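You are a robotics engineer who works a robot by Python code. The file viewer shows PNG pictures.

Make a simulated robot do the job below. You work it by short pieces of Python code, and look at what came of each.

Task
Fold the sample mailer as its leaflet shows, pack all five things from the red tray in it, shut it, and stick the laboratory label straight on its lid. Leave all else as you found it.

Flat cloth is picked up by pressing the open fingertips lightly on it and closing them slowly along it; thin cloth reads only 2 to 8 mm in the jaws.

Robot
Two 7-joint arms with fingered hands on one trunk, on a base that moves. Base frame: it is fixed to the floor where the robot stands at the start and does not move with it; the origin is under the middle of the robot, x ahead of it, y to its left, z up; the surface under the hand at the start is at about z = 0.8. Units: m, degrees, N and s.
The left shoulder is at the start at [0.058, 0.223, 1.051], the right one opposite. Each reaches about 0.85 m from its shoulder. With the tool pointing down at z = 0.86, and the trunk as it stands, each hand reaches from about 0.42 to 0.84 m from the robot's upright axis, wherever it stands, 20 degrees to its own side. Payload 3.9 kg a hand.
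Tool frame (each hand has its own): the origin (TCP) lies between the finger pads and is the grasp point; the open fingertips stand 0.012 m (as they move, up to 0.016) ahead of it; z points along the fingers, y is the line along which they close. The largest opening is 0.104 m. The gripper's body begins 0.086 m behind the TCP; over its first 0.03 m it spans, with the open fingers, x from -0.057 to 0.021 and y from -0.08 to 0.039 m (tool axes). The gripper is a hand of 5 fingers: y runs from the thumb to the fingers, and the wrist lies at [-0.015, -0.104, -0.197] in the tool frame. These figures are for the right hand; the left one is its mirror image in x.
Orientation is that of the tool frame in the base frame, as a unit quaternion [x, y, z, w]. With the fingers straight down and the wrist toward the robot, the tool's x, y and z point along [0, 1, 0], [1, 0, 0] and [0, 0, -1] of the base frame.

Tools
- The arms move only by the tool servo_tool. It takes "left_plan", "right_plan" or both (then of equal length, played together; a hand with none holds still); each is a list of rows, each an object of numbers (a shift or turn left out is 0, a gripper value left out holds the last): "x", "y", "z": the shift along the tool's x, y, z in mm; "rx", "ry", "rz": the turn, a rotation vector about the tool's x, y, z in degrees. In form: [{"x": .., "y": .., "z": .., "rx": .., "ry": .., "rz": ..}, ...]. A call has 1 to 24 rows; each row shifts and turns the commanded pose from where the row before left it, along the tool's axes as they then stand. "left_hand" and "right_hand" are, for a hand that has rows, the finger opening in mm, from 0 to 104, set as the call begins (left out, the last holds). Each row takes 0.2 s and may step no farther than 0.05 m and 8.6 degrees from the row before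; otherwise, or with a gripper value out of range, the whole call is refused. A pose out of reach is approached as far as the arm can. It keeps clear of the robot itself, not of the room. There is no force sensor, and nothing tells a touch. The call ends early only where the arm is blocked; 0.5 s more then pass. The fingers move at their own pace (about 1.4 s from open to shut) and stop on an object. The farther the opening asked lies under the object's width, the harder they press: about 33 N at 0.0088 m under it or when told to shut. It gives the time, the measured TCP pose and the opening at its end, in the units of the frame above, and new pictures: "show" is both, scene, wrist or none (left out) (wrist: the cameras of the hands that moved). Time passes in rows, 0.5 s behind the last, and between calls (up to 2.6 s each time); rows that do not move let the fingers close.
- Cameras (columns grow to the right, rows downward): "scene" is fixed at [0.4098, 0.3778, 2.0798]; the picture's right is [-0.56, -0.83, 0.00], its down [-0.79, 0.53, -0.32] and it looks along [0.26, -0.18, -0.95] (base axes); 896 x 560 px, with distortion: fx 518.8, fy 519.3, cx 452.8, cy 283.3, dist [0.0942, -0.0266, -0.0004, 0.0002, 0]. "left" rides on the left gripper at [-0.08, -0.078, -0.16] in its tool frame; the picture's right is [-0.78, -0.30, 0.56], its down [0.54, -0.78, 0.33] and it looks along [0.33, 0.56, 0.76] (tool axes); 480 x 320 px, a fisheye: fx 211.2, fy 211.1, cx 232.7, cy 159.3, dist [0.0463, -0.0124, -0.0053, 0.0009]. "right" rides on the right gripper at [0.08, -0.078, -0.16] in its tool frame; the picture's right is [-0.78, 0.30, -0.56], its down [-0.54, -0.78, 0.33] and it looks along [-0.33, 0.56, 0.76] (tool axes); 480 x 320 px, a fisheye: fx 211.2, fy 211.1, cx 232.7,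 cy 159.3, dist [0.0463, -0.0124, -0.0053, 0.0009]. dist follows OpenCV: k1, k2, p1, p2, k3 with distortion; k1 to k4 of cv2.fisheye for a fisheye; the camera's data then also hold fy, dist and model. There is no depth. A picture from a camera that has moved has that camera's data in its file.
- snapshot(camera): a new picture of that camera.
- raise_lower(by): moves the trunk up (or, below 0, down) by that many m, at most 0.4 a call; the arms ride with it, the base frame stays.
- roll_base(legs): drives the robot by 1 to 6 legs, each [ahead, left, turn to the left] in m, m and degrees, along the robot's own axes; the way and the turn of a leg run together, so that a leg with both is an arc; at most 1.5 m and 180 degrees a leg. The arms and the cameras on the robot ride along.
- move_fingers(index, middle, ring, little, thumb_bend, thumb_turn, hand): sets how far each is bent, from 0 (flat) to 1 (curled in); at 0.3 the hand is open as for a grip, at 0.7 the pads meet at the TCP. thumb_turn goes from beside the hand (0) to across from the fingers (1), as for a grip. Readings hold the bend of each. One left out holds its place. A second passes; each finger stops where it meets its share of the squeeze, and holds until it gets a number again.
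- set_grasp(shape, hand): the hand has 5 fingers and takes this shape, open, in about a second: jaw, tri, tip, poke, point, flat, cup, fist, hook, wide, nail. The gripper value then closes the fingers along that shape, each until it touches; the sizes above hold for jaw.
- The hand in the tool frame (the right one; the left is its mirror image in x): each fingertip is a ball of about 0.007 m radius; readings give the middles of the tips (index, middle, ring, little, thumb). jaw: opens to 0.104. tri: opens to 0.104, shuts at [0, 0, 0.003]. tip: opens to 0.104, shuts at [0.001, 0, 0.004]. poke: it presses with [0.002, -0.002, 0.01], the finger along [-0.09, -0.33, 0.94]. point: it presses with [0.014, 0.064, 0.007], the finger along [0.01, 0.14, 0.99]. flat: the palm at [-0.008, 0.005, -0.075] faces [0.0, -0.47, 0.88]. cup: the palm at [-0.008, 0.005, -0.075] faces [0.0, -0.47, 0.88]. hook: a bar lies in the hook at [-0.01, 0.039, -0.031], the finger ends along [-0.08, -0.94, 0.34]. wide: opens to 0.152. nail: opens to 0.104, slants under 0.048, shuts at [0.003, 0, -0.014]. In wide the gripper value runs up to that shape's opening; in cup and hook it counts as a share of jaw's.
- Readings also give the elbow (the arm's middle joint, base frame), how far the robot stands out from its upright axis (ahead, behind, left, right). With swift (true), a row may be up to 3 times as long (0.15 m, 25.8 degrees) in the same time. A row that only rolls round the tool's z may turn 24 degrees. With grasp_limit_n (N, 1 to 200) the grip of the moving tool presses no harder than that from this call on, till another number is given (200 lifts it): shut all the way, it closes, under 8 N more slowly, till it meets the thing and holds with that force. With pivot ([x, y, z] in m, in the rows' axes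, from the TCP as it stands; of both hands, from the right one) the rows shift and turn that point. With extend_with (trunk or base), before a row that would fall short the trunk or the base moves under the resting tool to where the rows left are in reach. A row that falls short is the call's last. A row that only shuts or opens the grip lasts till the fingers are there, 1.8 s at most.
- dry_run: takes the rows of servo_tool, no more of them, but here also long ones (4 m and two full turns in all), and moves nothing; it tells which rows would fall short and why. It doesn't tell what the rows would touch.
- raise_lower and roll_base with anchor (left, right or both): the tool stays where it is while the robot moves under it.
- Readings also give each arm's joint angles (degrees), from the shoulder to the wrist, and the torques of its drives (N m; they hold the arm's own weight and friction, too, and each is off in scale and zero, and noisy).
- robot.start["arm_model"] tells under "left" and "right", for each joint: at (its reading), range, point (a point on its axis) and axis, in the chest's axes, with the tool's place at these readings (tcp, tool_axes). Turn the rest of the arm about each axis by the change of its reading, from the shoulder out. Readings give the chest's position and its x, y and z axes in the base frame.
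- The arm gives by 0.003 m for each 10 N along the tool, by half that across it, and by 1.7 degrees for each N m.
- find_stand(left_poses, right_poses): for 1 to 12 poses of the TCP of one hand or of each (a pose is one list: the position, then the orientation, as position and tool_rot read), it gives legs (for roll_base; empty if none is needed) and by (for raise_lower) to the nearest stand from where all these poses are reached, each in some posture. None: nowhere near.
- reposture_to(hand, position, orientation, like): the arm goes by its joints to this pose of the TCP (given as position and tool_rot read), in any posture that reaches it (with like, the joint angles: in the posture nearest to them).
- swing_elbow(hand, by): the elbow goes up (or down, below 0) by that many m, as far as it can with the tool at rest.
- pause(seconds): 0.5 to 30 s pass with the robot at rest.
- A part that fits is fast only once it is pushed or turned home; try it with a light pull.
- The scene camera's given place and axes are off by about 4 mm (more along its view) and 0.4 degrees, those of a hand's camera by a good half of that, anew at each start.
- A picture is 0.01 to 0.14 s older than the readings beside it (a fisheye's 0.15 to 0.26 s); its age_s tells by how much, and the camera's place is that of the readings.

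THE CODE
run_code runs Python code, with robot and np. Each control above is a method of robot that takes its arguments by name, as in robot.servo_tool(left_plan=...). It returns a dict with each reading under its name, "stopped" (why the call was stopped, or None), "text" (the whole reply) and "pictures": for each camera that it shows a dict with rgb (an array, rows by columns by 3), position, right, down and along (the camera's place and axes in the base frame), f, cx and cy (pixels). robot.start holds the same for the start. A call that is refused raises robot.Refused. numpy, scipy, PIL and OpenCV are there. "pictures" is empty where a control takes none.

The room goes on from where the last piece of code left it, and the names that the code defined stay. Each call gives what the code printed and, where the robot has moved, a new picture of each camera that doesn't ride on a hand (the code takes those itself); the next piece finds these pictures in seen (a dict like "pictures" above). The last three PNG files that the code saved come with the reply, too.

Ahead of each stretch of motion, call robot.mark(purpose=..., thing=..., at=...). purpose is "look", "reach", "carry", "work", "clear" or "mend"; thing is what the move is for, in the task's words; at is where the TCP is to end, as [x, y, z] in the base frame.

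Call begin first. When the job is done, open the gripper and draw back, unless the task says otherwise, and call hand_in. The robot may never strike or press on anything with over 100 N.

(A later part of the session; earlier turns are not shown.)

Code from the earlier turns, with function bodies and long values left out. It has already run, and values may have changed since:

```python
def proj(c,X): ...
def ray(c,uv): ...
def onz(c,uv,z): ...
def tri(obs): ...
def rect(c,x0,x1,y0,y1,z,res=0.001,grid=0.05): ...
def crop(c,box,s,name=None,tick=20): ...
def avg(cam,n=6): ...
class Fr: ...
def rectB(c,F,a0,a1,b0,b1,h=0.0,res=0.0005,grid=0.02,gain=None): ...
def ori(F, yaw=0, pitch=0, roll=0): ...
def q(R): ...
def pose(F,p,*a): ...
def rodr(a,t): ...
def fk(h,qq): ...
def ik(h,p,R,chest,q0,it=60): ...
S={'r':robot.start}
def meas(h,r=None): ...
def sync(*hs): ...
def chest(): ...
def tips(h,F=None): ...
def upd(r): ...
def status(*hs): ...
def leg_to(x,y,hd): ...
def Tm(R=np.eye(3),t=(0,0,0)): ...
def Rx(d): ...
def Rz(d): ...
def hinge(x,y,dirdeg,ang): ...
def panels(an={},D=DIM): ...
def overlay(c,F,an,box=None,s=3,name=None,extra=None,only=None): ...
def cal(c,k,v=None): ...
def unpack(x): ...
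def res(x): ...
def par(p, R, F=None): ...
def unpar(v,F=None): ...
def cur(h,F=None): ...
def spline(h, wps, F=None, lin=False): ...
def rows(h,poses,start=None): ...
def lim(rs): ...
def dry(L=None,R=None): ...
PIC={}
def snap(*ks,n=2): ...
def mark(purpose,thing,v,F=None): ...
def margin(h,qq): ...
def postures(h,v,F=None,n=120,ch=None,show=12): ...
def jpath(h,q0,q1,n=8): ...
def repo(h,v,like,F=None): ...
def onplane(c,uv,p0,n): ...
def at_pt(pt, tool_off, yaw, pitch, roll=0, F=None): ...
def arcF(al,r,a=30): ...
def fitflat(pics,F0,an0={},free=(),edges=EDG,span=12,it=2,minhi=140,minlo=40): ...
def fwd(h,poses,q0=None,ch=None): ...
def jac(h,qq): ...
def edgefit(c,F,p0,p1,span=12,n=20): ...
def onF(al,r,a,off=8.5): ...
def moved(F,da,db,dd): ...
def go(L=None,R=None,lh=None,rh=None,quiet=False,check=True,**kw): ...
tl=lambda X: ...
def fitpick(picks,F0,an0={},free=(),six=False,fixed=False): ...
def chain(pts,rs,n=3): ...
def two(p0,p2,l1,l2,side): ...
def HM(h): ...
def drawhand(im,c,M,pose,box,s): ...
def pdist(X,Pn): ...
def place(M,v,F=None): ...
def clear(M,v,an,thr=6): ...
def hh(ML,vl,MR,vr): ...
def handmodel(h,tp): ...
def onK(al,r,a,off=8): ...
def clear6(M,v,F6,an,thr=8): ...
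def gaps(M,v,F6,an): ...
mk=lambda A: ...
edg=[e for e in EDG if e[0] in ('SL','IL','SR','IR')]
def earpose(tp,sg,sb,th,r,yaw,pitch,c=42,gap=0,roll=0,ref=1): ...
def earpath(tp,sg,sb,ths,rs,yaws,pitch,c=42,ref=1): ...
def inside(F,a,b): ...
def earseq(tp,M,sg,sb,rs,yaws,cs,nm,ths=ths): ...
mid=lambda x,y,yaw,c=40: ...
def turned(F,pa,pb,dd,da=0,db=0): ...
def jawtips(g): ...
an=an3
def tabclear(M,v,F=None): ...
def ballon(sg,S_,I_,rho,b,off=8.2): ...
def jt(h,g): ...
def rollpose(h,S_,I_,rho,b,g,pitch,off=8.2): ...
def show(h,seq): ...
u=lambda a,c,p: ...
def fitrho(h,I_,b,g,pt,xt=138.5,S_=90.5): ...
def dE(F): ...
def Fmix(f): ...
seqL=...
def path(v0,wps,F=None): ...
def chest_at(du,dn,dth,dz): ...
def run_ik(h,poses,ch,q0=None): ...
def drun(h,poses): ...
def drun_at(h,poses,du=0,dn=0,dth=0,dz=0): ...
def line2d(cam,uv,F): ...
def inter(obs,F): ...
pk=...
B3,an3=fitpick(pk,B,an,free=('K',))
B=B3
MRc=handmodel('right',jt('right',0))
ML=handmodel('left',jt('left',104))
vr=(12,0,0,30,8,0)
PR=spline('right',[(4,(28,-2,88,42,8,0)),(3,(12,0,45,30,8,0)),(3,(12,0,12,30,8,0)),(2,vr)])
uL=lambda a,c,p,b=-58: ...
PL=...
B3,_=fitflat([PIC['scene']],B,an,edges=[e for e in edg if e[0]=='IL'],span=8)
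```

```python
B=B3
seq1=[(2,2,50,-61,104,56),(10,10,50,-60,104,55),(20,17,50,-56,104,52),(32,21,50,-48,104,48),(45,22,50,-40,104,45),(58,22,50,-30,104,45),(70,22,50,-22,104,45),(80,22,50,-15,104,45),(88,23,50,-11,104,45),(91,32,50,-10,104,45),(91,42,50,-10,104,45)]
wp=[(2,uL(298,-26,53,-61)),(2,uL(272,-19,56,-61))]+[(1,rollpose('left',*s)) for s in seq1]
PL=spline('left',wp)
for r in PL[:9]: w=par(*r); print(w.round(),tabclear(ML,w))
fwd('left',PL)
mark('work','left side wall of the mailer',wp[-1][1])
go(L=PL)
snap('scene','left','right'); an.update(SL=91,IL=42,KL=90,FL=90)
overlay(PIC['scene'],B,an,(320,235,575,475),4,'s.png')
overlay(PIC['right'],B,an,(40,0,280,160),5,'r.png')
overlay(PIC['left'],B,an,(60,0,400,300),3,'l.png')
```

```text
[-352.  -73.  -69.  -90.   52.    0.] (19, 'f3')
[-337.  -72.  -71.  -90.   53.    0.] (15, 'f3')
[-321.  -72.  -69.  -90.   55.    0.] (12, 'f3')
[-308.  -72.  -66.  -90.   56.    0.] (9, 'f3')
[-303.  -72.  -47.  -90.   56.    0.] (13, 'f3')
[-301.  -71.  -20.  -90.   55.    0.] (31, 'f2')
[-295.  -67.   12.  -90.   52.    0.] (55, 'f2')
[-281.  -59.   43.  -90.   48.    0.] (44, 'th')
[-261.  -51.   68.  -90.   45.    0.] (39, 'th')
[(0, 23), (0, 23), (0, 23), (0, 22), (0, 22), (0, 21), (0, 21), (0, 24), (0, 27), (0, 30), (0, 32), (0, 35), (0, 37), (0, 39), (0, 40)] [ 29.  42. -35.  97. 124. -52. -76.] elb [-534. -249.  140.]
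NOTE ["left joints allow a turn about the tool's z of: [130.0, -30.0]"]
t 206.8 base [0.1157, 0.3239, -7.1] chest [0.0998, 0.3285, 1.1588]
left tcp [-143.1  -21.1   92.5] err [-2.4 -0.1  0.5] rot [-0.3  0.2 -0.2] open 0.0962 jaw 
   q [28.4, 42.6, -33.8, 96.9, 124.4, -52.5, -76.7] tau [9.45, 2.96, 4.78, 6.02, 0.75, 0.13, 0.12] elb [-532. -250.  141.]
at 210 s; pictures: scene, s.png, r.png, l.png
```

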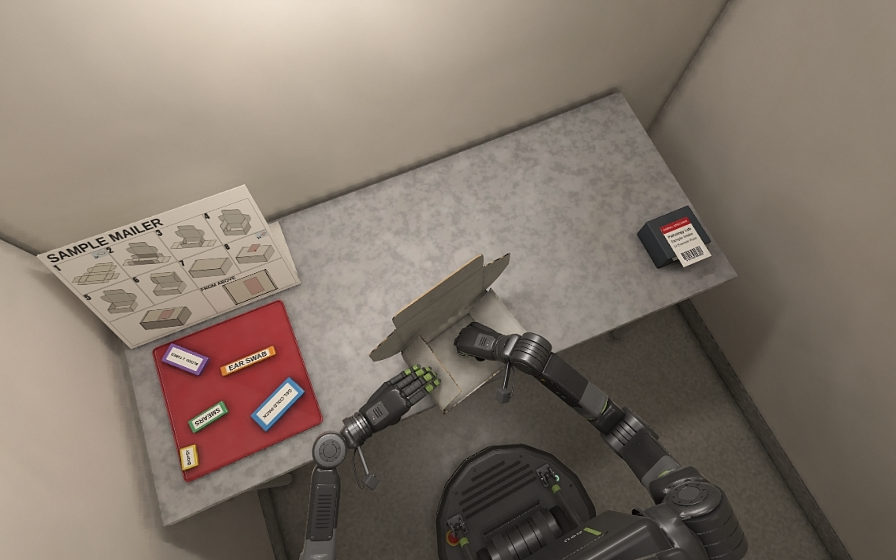

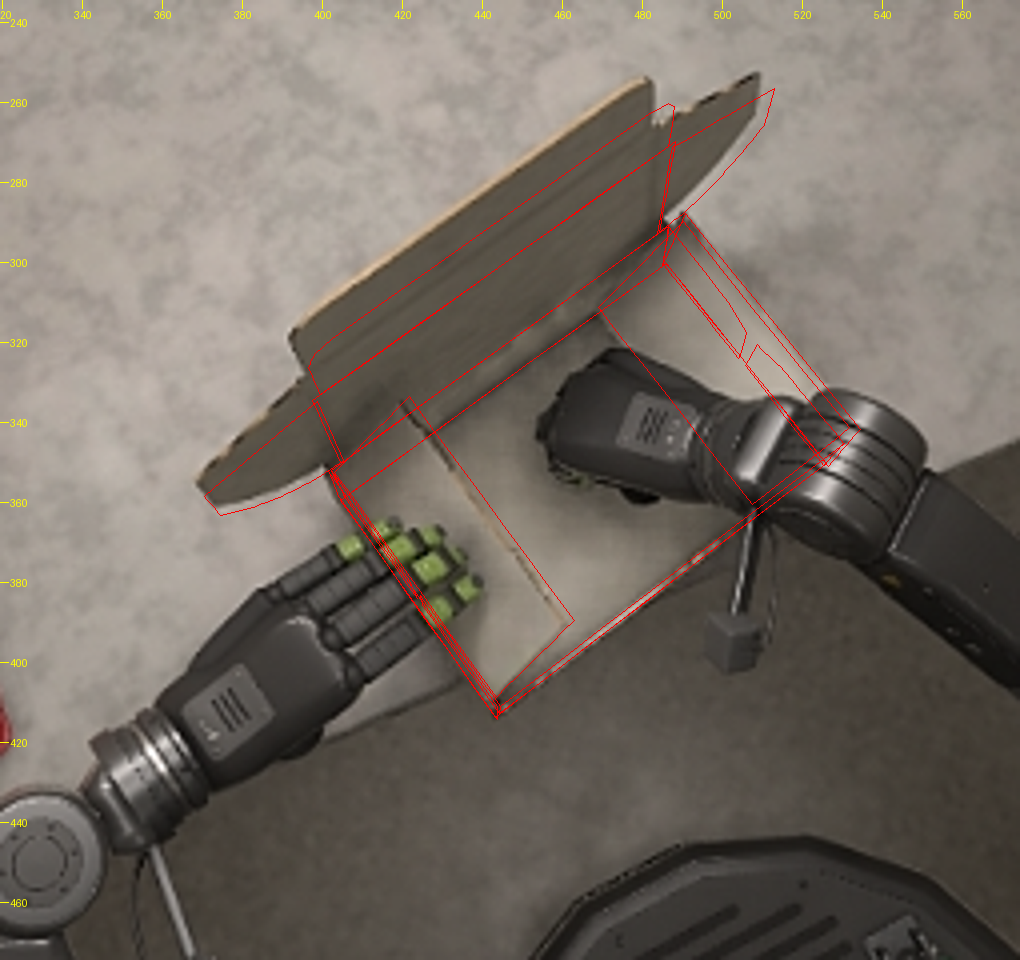

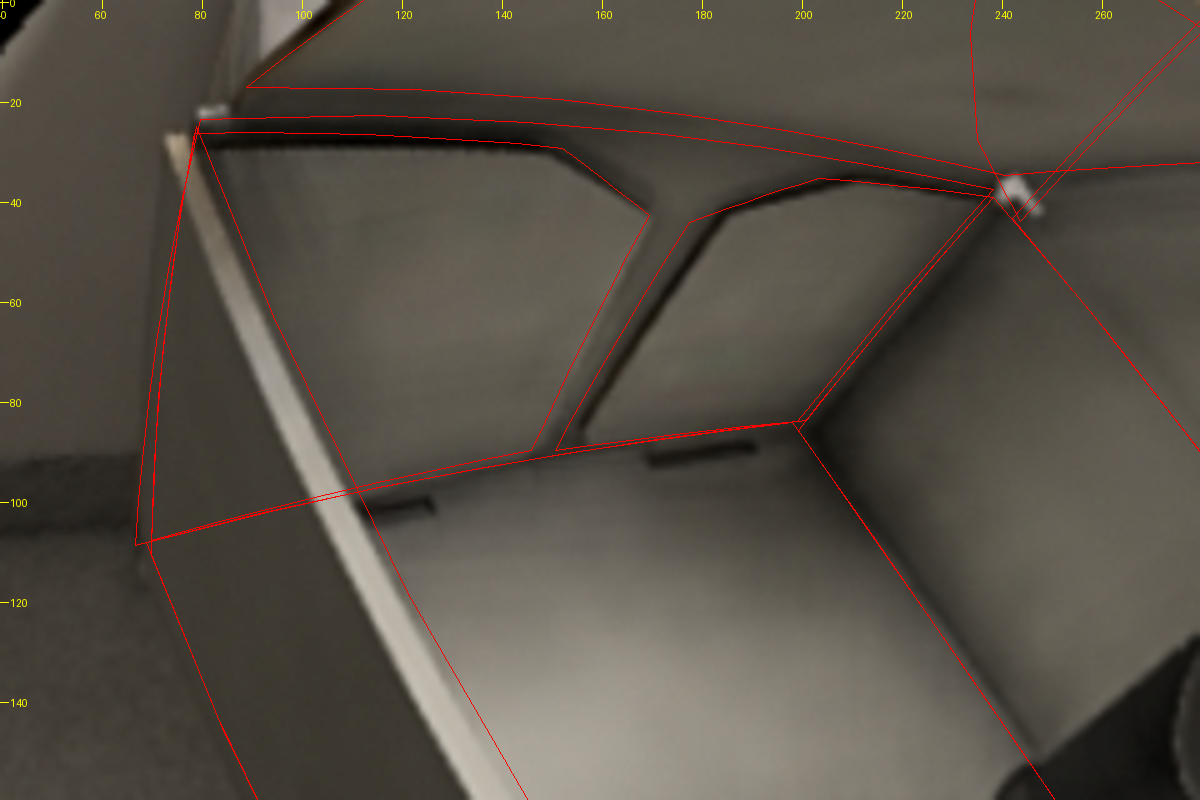

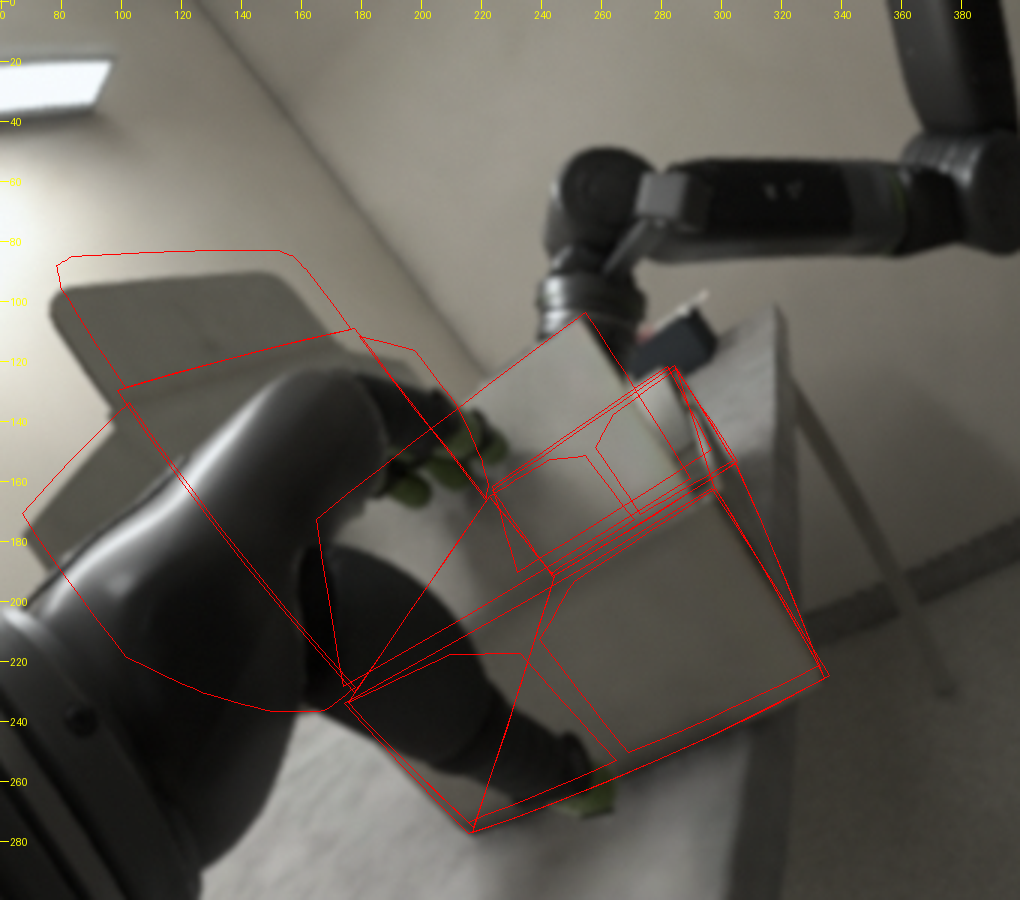

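```python
an.update(K=86,F=86)
seq2=[(90.5,I_,min(48,fitrho('left',I_,-6,56,pt,137.5)) if I_<100 else fitrho('left',I_,-6,56,pt,137.5),-6,56,pt) for I_,pt in [(54,43),(68,40),(82,36),(94,31),(105,26),(115,21),(124,16),(131,12)]]
show('left',seq2)
PL=spline('left',[(4,rollpose('left',*seq2[0]))]+[(1,rollpose('left',*s)) for s in seq2[1:]])
MR=HM('right'); vr=par(*meas('right'))
print([hh(handmodel('left',jt('left',56)),par(*p),MR,vr) for p in PL[-4:]])
mark('work','left inner side panel of the mailer',rollpose('left',*seq2[-1]))
go(L=PL,lh=56); status('right')
snap('scene','left','right'); an.update(SL=90,IL=131)
overlay(PIC['scene'],B,an,(320,235,575,475),4,'s.png')
overlay(PIC['right'],B,an,(40,0,280,160),5,'r.png',only=['base','IL','SL'])
print(tips('left').round(1))
```

```text
(90.5, 54, 48, 56) [-119.  -17.  102.  -90.   43.    0.] tip [-90.  -6. 123.] th [-143.  -17.   76.] (68, 'th') [('f0', 'IL', 1), ('f1', 'IL', 1), ('f2', 'IL', 5)]
(90.5, 68, 48, 56) [-112.  -17.   94.  -90.   40.    0.] tip [-82.  -6. 113.] th [-138.  -17.   69.] (61, 'th') [('f0', 'IL', 1), ('f1', 'IL', 1), ('f2', 'IL', 5), ('th', 'FL', 4), ('th', 'SL', 1)]
(90.5, 82, np.float64(45.5), 56) [-110.  -17.   84.  -90.   36.    0.] tip [-79.  -6. 102.] th [-138.  -17.   61.] (54, 'th') [('f0', 'IL', 1), ('f1', 'IL', 1), ('f2', 'IL', 5), ('th', 'FL', 4), ('th', 'SL', 1)]
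(90.5, 94, np.float64(46.0), 56) [-108.  -17.   77.  -90.   31.    0.] tip [-76.  -6.  92.] th [-138.  -17.   57.] (49, 'th') [('f0', 'IL', 1), ('f1', 'IL', 1), ('f2', 'IL', 5), ('th', 'FL', 4), ('th', 'SL', 2)]
(90.5, 105, np.float64(49.0), 56) [-106.  -17.   70.  -90.   26.    0.] tip [-73.  -6.  82.] th [-138.  -17.   52.] (44, 'th') [('f0', 'IL', 1), ('f1', 'IL', 1), ('f2', 'IL', 5), ('th', 'FL', 4), ('th', 'SL', 1)]
(90.5, 115, np.float64(53.0), 56) [-105.  -17.   62.  -90.   21.    0.] tip [-71.  -6.  71.] th [-138.  -17.   47.] (39, 'th') [('f0', 'IL', 1), ('f1', 'IL', 1), ('f2', 'IL', 5), ('th', 'FL', 4), ('th', 'SL', 1)]
(90.5, 124, np.float64(58.5), 56) [-104.  -17.   54.  -90.   16.    0.] tip [-69.  -6.  60.] th [-138.  -17.   41.] (34, 'th') [('f0', 'IL', 1), ('f1', 'IL', 1), ('f2', 'IL', 5), ('th', 'FL', 4), ('th', 'SL', 1)]
(90.5, 131, np.float64(64.5), 56) [-103.  -17.   46.  -90.   12.    0.] tip [-68.  -6.  49.] th [-138.  -17.   36.] (28, 'th') [('f0', 'IL', 1), ('f1', 'IL', 1), ('f2', 'IL', 4), ('th', 'FL', 4), ('th', 'SL', 1)]
[(42, 'f1', 'palm'), (39, 'f1', 'palm'), (35, 'f1', 'palm'), (31, 'f1', 'palm')]
NOTE ["left joints allow a turn about the tool's z of: [150.0, -120.0]"]
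t 213.1 base [0.1157, 0.3238, -7.1] chest [0.1012, 0.3271, 1.1585]
left tcp [-101.7  -16.5   46.3] err [1.4 0.5 0.6] rot [-0.1  0.  -0.2] open 0.0565 jaw 
   q [52.4, 38.8, -59.4, 99.2, 87.8, -55.1, -37.4] tau [12.28, 1.79, 5.48, 3.44, 0.02, 0.16, 0.18] elb [-497. -168.  193.]
t 213.1 base [0.1157, 0.3238, -7.1] chest [0.1012, 0.3271, 1.1585]
right tcp [ 9.7  3.7 12.4] err [-2.3  0.7 12.4] rot [-1.3 -0.3 -0.2] open 0.0 jaw 
   q [23.2, 12.3, -23.8, 106.1, -150.9, 73.1, 170.5] tau [3.57, 1.14, -0.24, -1.28, -0.08, 1.45, -0.02] elb [ 179. -365.   58.]
[[ -66.6  -22.4   50.5]
 [ -66.    -5.    49.6]
 [ -67.    10.7   53.6]
 [ -67.5   25.    65.8]
 [-136.6  -16.    36.2]]
at 213 s; pictures: scene, s.png, r.png
```

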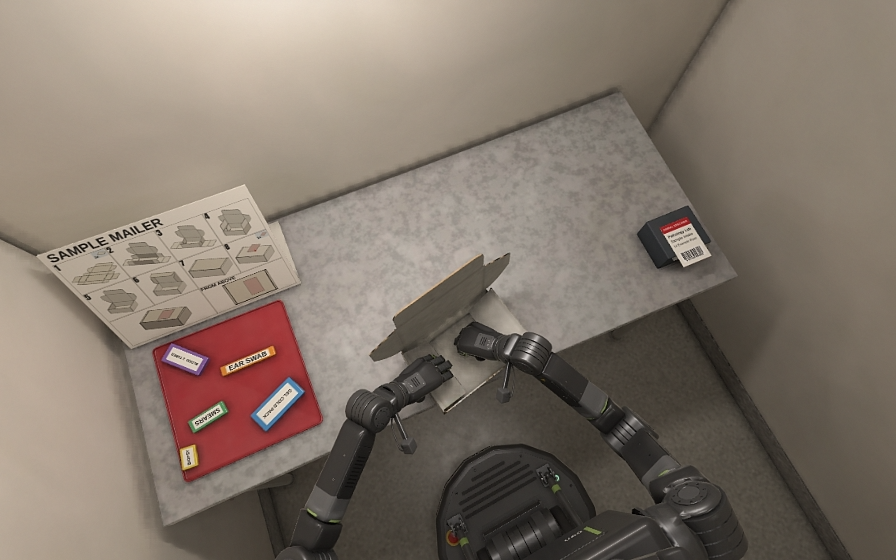

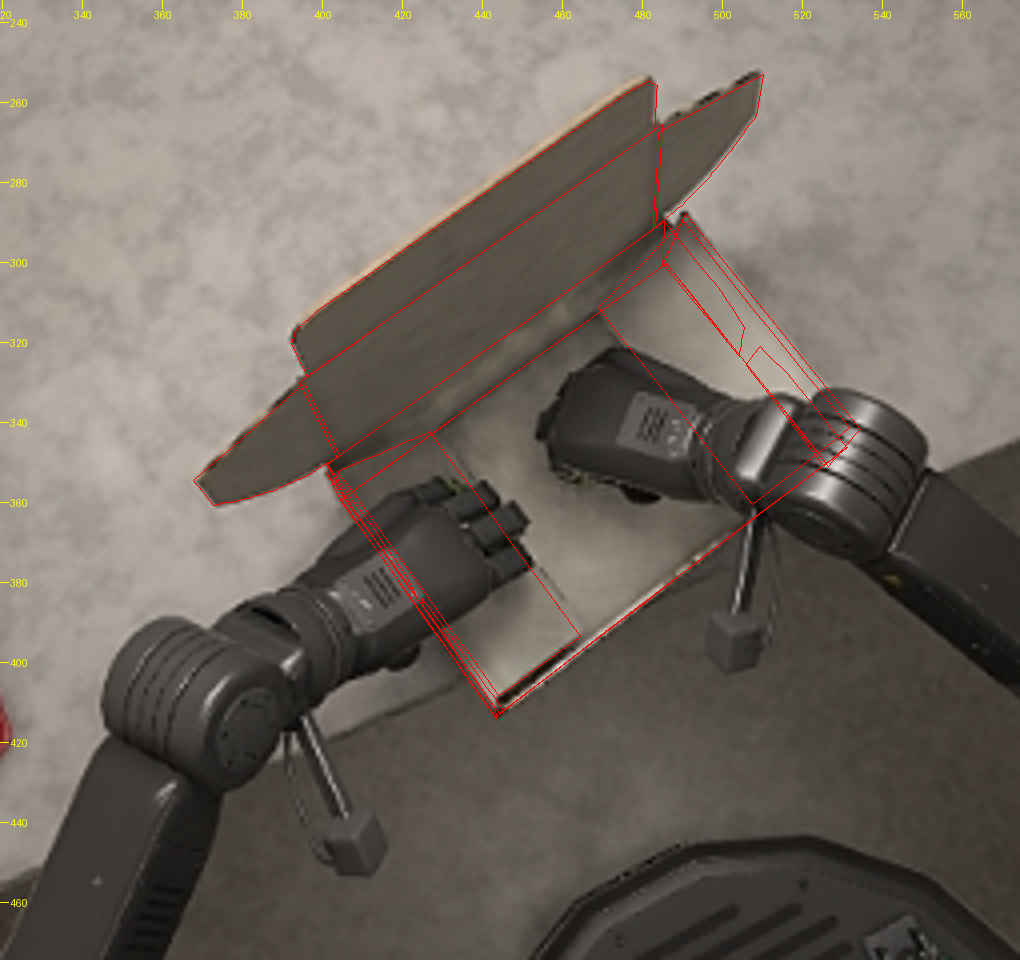

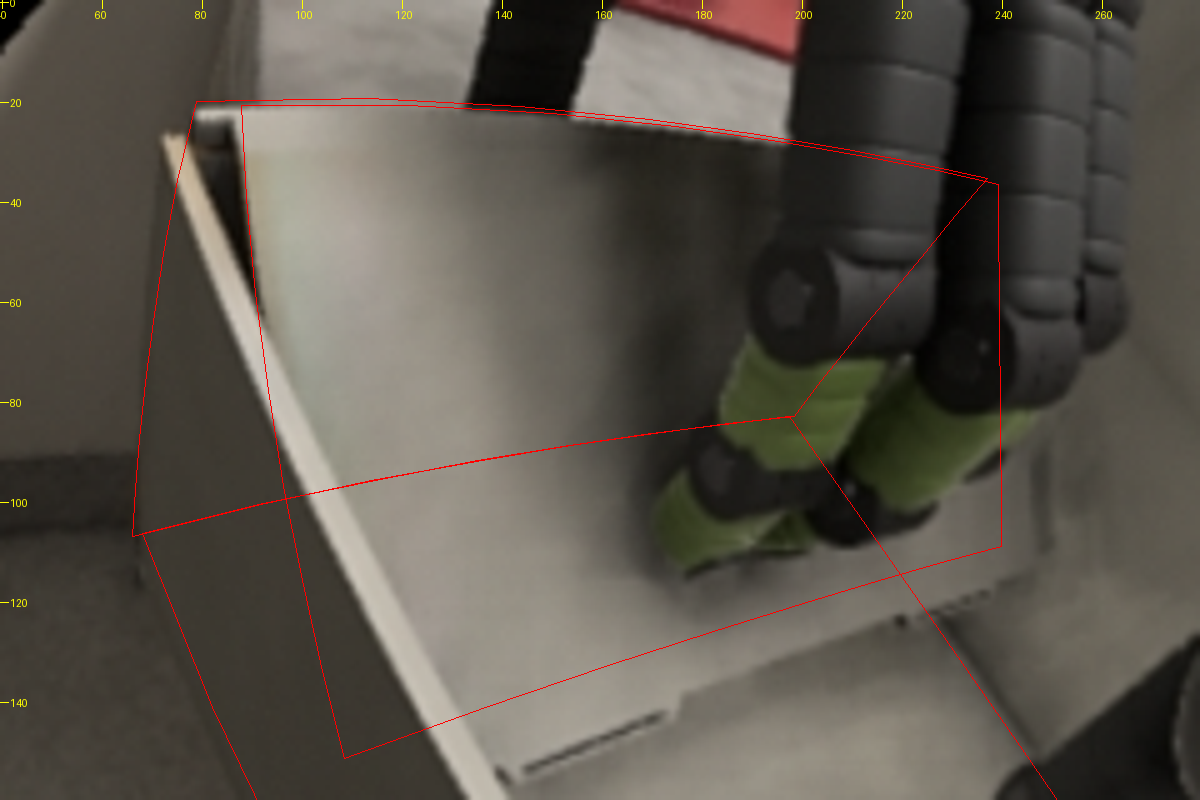

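```python
PL=spline('left',[(1,(-116,-17,43,-90,8,0)),(1,(-123,-16,39,-90,4,0)),(1,(-124.5,-15,36,-90,1,0)),(4,(-124.5,-15,36,-90,0,0))],lin=True)
mark('work','left inner side panel of the mailer',(-124.5,-15,36))
go(L=PL,lh=0,grasp_limit_n=16)
print(tips('left').round(1))
snap('right',n=3); RA=PIC['right']
go(L=spline('left',[(3,(-122.5,-15,36,-90,0,0))]),lh=0,grasp_limit_n=200)
print(tips('left').round(1))
snap('left','right',n=3); an.update(SL=90,IL=180); RB=PIC['right']
crop(RA,(60,10,260,130),6,'s.png'); crop(RB,(60,10,260,130),6,'r.png')
crop(PIC['left'],(200,130,340,240),8,'l.png')
```

```text
NOTE ["left joints allow a turn about the tool's z of: [150.0, -110.0]"]
t 215.0 base [0.1158, 0.3238, -7.1] chest [0.1013, 0.3272, 1.1585]
left tcp [-122.9  -15.2   36.1] err [ 1.6 -0.2  0.1] rot [-0.3  0.1  0.1] open 0.0413 jaw 
   q [57.5, 37.6, -63.8, 98.8, 81.3, -63.5, -30.7] tau [12.31, 1.82, 6.26, 3.68, 0.14, 0.2, 0.13] elb [-489. -150.  207.]
[[ -87.2  -20.9   32.6]
 [ -87.1   -3.9   32.1]
 [ -88.2   11.3   35.3]
 [ -92.2   26.8   48.5]
 [-141.7  -14.9   32.7]]
NOTE ["left joints allow a turn about the tool's z of: [150.0, -110.0]"]
t 217.4 base [0.1157, 0.3239, -7.1] chest [0.0998, 0.3283, 1.1587]
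left tcp [-127.2  -14.8   32.8] err [-4.7  0.2 -3.2] rot [-0.1 -0.   0.1] open 0.0261 jaw 
   q [57.4, 37.7, -63.8, 98.7, 81.3, -63.6, -30.9] tau [13.54, -3.19, 6.97, 5.57, 0.83, 1.94, 0.29] elb [-488. -152.  208.]
[[ -99.7  -20.4   30.1]
 [ -97.8   -3.7   29.8]
 [ -99.    12.    33.2]
 [ -90.4   27.8   45.1]
 [-129.9  -14.4   31.6]]
at 218 s; pictures: scene, s.png, r.png, l.png
```

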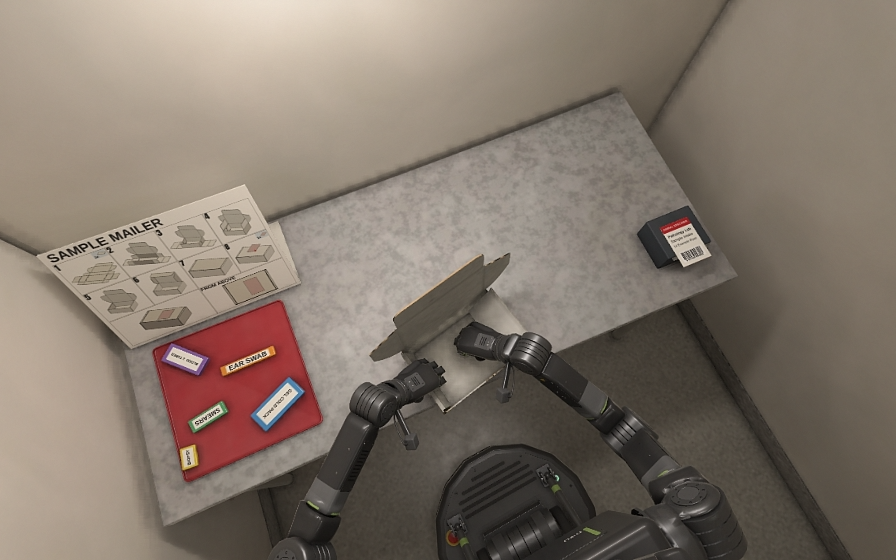

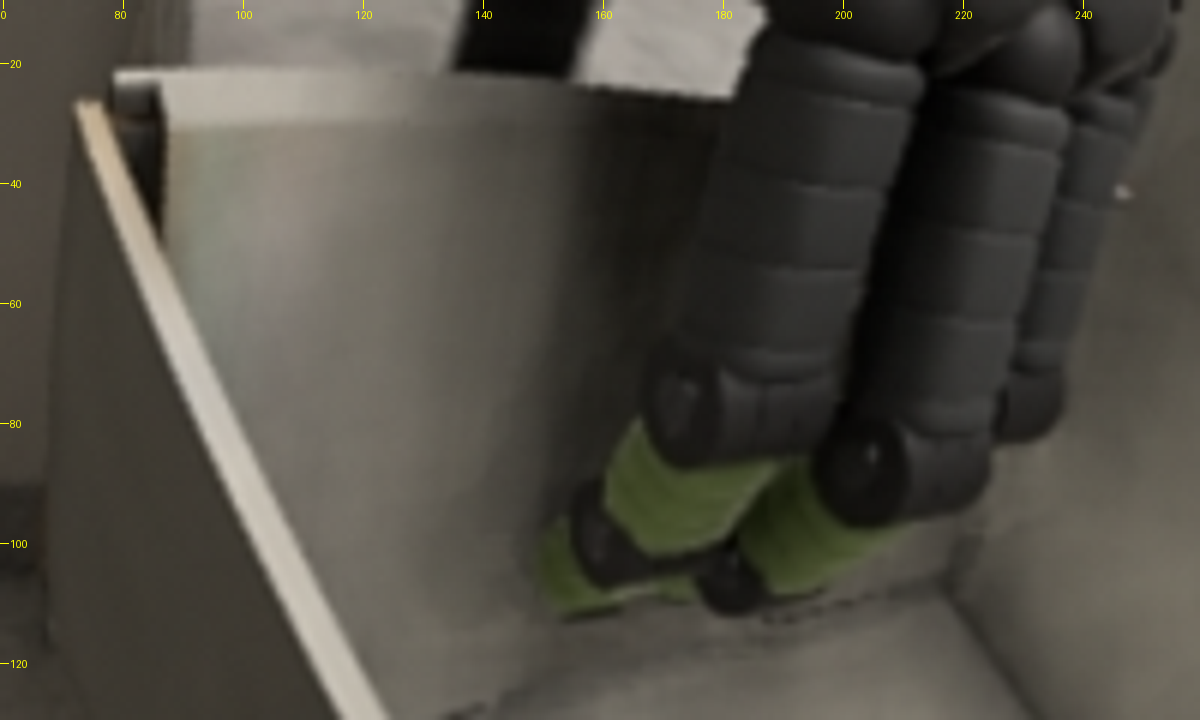

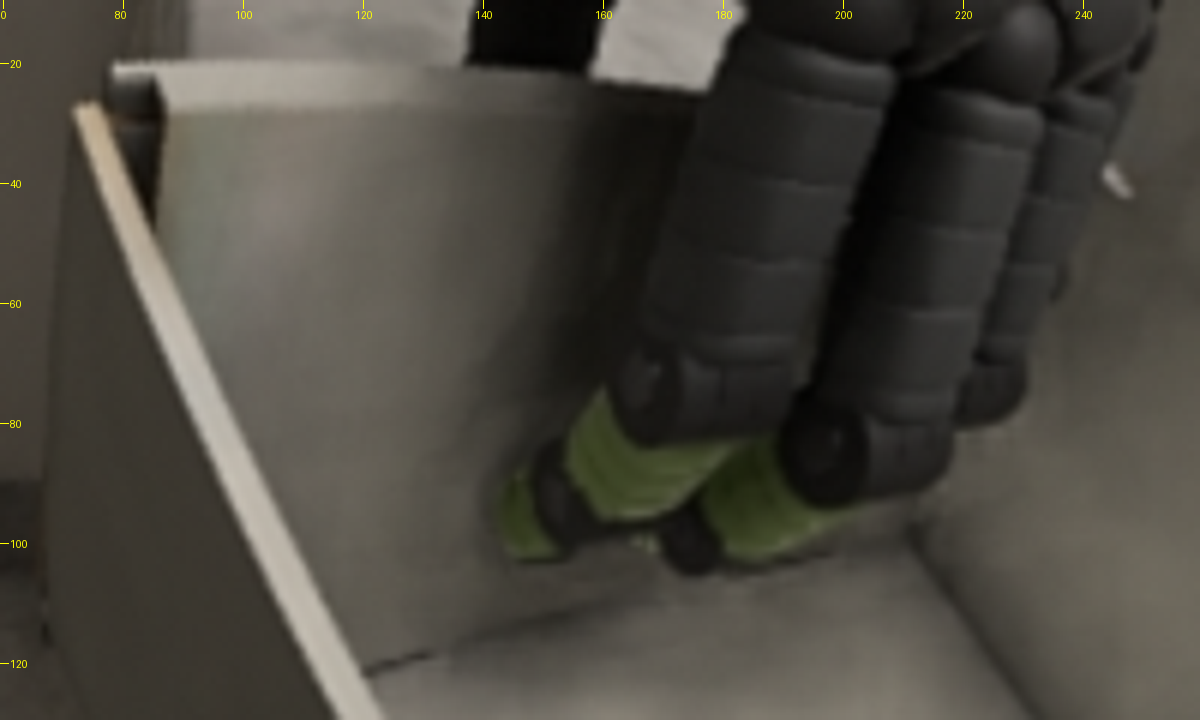

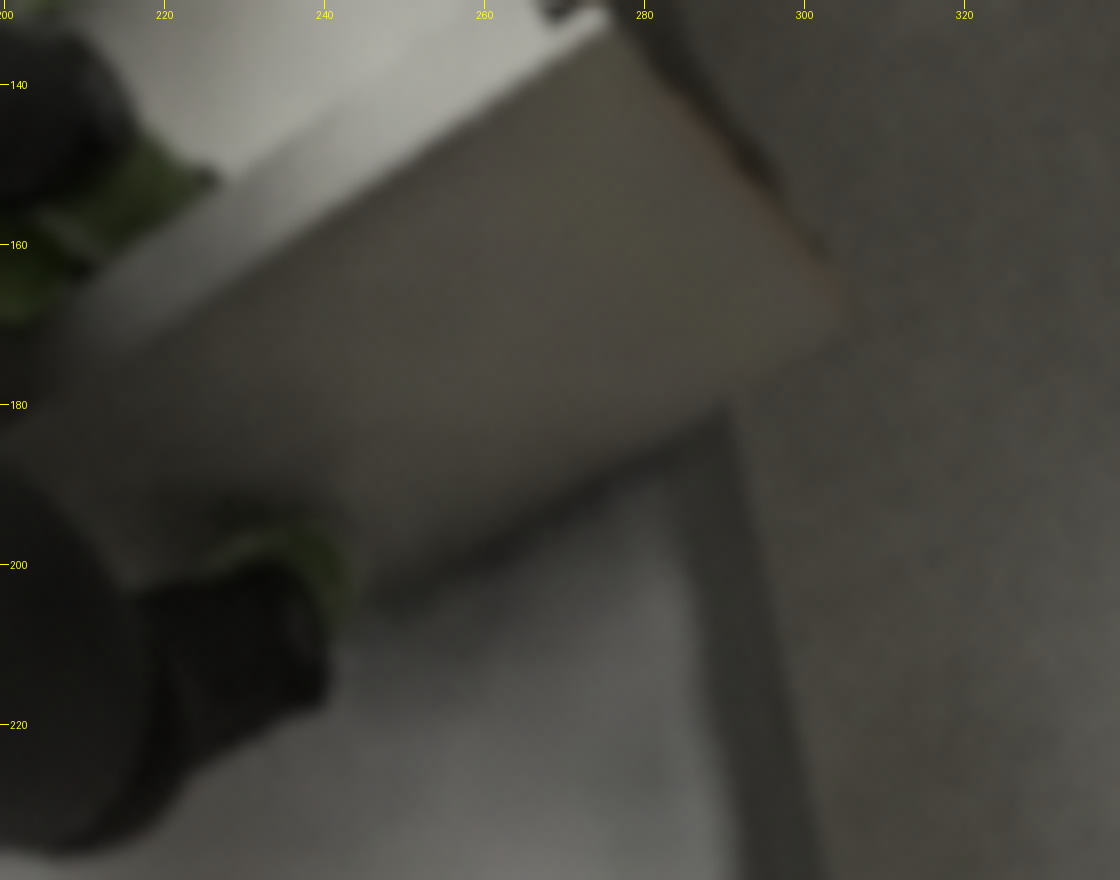

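```python
r=upd(robot.pause(seconds=0.5)); status('left'); print(tips('left').round(1), S['r']['left_bend'])
snap('right',n=4); RB=PIC['right']
crop(RB,(105,80,225,135),11,'r.png')
for nm,uv in (('bottom',(140,116)),('tabline',(125,120.3)),('topin',(120,27.5)),('topout',(120,20))):
    o,d=line2d('right',uv,B); print(nm,o.round(),d.round(3),[(c_,round(o[0]+d[0]*(c_-o[1])/d[1],1)) for c_ in ((2.2,4,6) if nm[0]!='t' or nm=='tabline' else (80,82,84,86))])
overlay(RB,B,{**an,'IL':163},(60,10,260,130),6,'s.png',only=['base','IL','SL'])
```

```text
t 218.1 base [0.1157, 0.3239, -7.1] chest [0.0998, 0.3284, 1.1587]
left tcp [-127.4  -14.9   32.8] err [-4.9  0.1 -3.2] rot [-0.1 -0.   0.1] open 0.0254 jaw 
   q [57.4, 37.8, -63.8, 98.7, 81.3, -63.6, -30.9] tau [13.63, -3.3, 7.16, 5.43, 0.83, 2.07, 0.3] elb [-488. -152.  208.]
[[ -99.9  -20.5   30.1]
 [ -98.7   -4.4   29.5]
 [ -99.2   11.9   33.2]
 [ -92.2   27.2   44.9]
 [-130.2  -14.5   31.6]] [0.54, 0.54, 0.54, 0.5, 0.72, 1.0]
bottom [ -8. 157.] [-0.505 -0.863] [(2.2, np.float64(-98.9)), (4, np.float64(-97.8)), (6, np.float64(-96.7))]
tabline [ -8. 157.] [-0.504 -0.863] [(2.2, np.float64(-98.7)), (4, np.float64(-97.6)), (6, np.float64(-96.4))]
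topin [ -8. 157.] [-0.834 -0.552] [(80, np.float64(-124.5)), (82, np.float64(-121.5)), (84, np.float64(-118.5)), (86, np.float64(-115.4))]
topout [ -8. 157.] [-0.854 -0.521] [(80, np.float64(-134.2)), (82, np.float64(-130.9)), (84, np.float64(-127.6)), (86, np.float64(-124.3))]
at 220 s; pictures: scene, r.png, s.png
```

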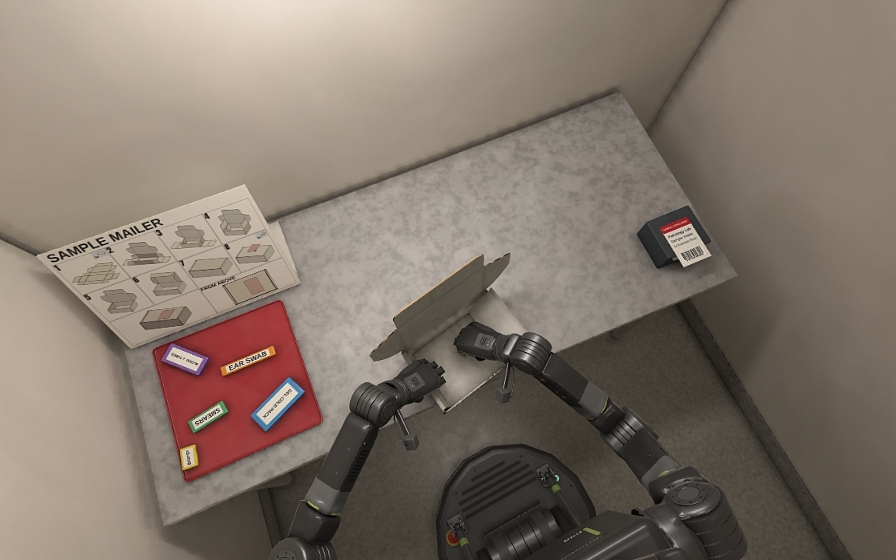

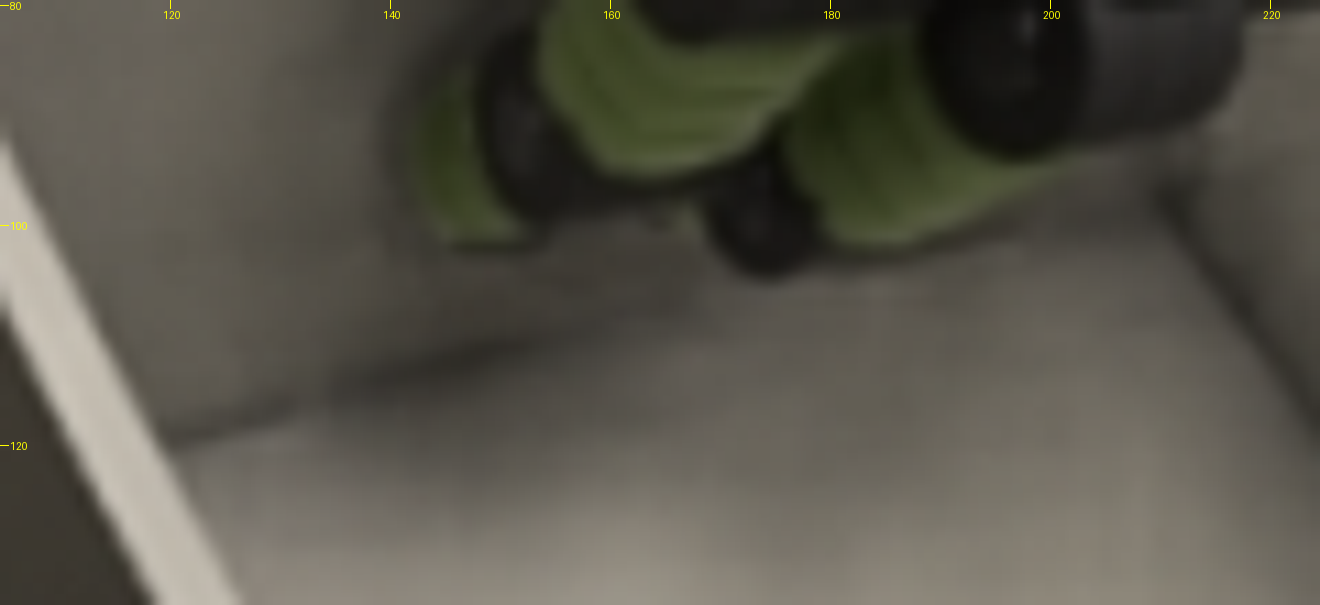

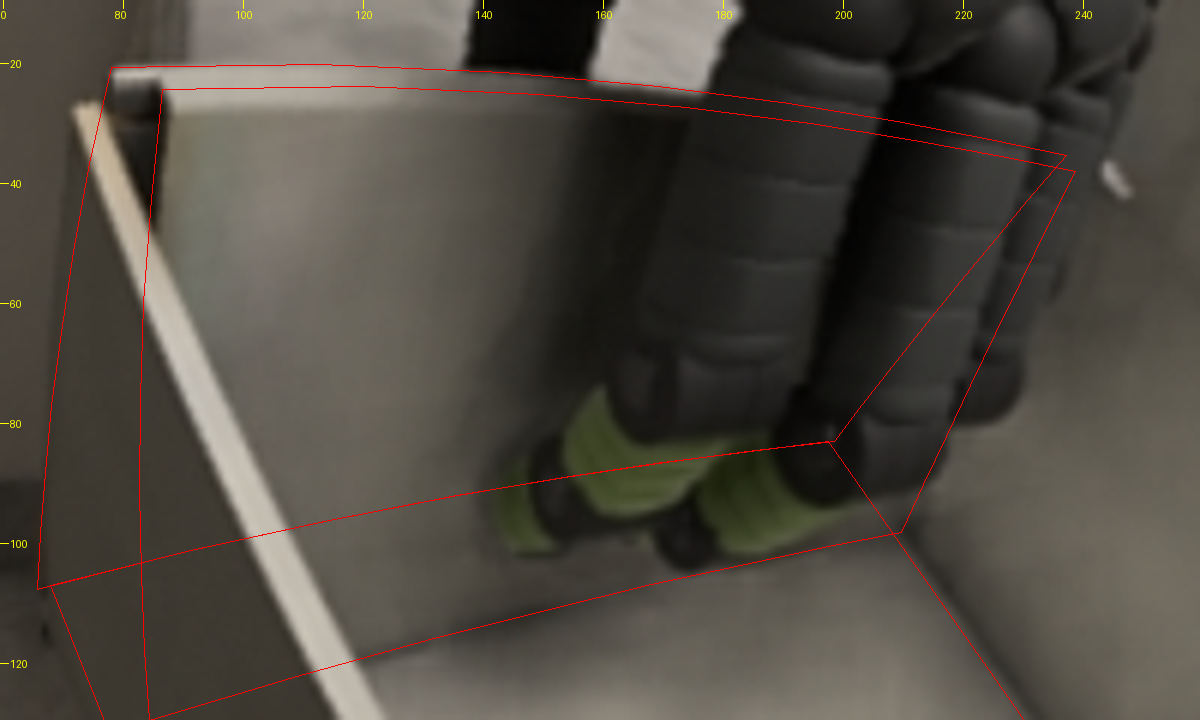

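```python
v=cur('left'); print(v.round(1))
th_off=np.array([0,-6,2.5]); pt=np.array(v[:3])+B.R.T@ori(B,*v[3:6])@th_off
PL=spline('left',[(4,at_pt(pt+[-2,0,3],th_off,-90,14))])
go(L=PL+[PL[-1]]*2)
print(tips('left').round(1), S['r']['left_bend'])
snap('right',n=3); RC=PIC['right']
overlay(RC,B,{**an,'IL':163},(60,10,260,130),6,'s.png',only=['base'])
```

```text
[-122.5  -15.    36.   -90.     0.     0. ]
NOTE ["left joints allow a turn about the tool's z of: [150.0, -180.0]"]
t 221.4 base [0.1157, 0.3238, -7.1] chest [0.0993, 0.3293, 1.1586]
left tcp [-131.4  -14.5   33.1] err [-6.2  0.5 -7.3] rot [ 1.  -0.5 -0. ] open 0.0136 jaw 
   q [49.3, 42.0, -57.4, 98.6, 91.7, -54.8, -43.4] tau [16.77, -3.26, 10.19, 7.21, 1.91, 2.89, 0.37] elb [-513. -183.  187.]
[[-110.3  -20.5   35.3]
 [-109.1   -4.2   35.5]
 [-110.8   12.9   38.5]
 [-105.5   27.8   51.4]
 [-129.   -15.1   33.1]] [0.6, 0.59, 0.59, 0.55, 0.7, 1.0]
at 221 s; pictures: scene, s.png
```

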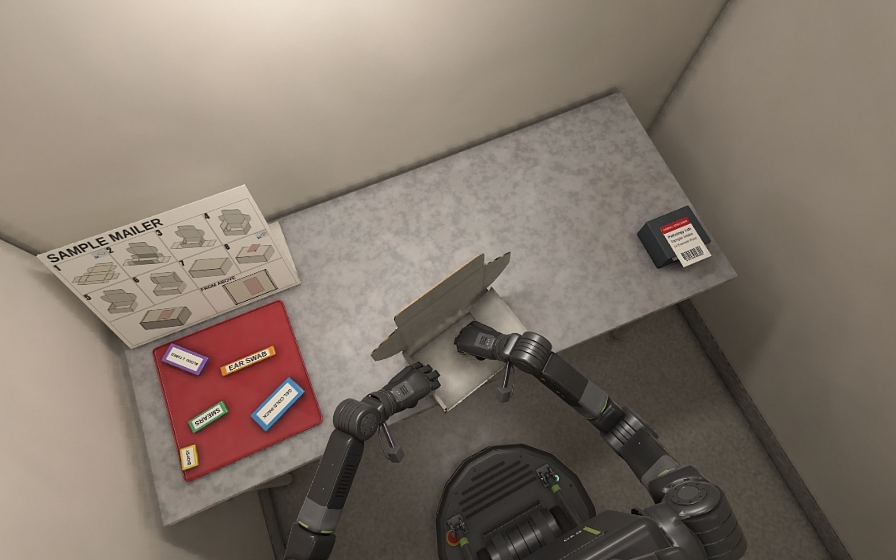

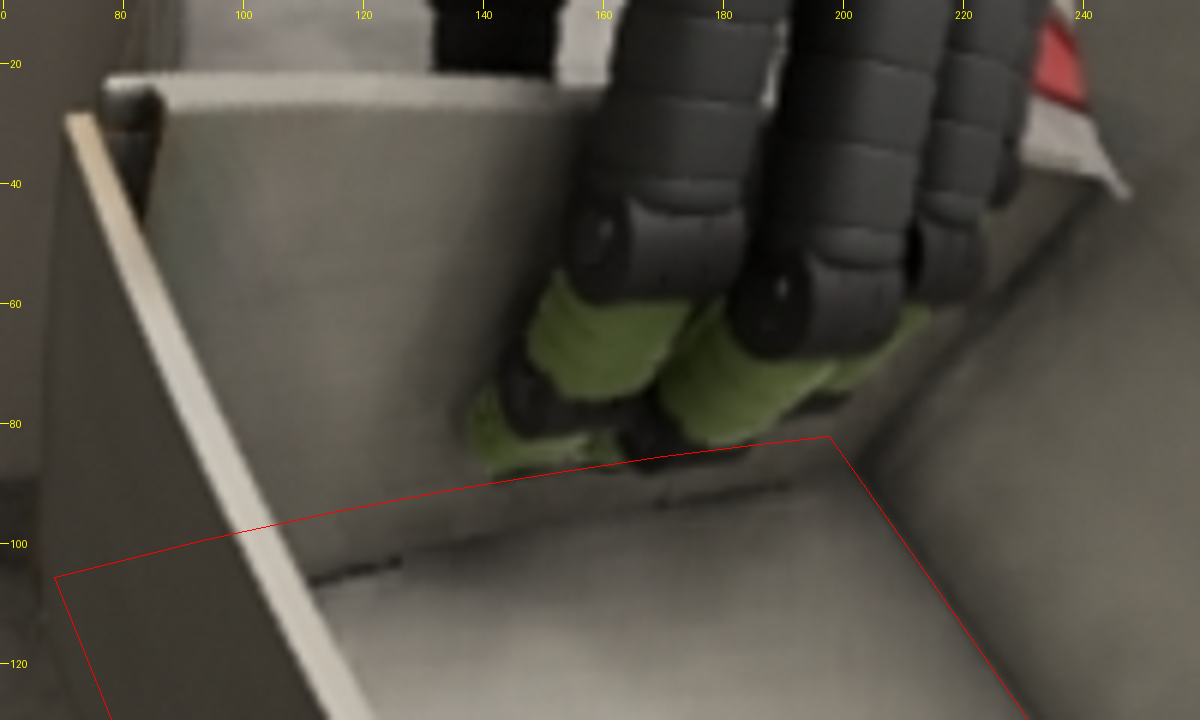

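```python
go(L=spline('left',[(4,(-126.5,-14.5,27,-90,0,0)),(2,(-126.5,-14.5,27,-90,0,0))]))
print(tips('left').round(1), S['r']['left_bend'])
snap('right',n=3); RD=PIC['right']
go(L=spline('left',[(2,(-123,-14.5,32,-90,0,0)),(1,(-123,-14.5,32,-90,0,0))]),lh=40)
print(tips('left').round(1), S['r']['left_bend'])
snap('right',n=3); RE=PIC['right']
crop(RD,(60,10,260,130),6,'s.png'); crop(RE,(60,10,260,130),6,'r.png')
```

```text
NOTE ["left joints allow a turn about the tool's z of: [150.0, -110.0]"]
t 222.7 base [0.1158, 0.3239, -7.1] chest [0.0977, 0.3295, 1.1604]
left tcp [-129.5  -13.5   33. ] err [-3.  1.  6.] rot [-0.6  0.4  0. ] open 0.0142 jaw 
   q [57.4, 38.4, -64.4, 98.6, 81.8, -62.5, -31.6] tau [8.19, -3.19, 2.3, 2.81, -0.1, 1.31, 0.12] elb [-492. -155.  208.]
[[-108.4  -19.5   30.5]
 [-108.    -3.2   31.2]
 [-108.6   13.    34.2]
 [-106.4   28.7   46. ]
 [-126.6  -13.9   32.9]] [0.61, 0.6, 0.6, 0.59, 0.7, 1.0]
NOTE ["left joints allow a turn about the tool's z of: [150.0, -110.0]"]
t 224.6 base [0.1158, 0.3238, -7.1] chest [0.1004, 0.3273, 1.1603]
left tcp [-123.2  -15.7   32.1] err [-0.2 -1.2  0.1] rot [-0.1  0.1  0. ] open 0.0414 jaw 
   q [57.6, 37.6, -64.8, 98.6, 81.0, -62.7, -30.5] tau [12.97, 0.98, 6.68, 4.19, 0.41, 0.52, 0.15] elb [-488. -151.  206.]
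[[ -96.7  -21.2   28.2]
 [ -96.    -5.    28.7]
 [ -95.2   11.2   31.9]
 [ -93.1   25.9   44.3]
 [-151.9  -15.7   29.4]] [0.54, 0.55, 0.55, 0.54, 0.54, 1.0]
at 225 s; pictures: scene, s.png, r.png
```

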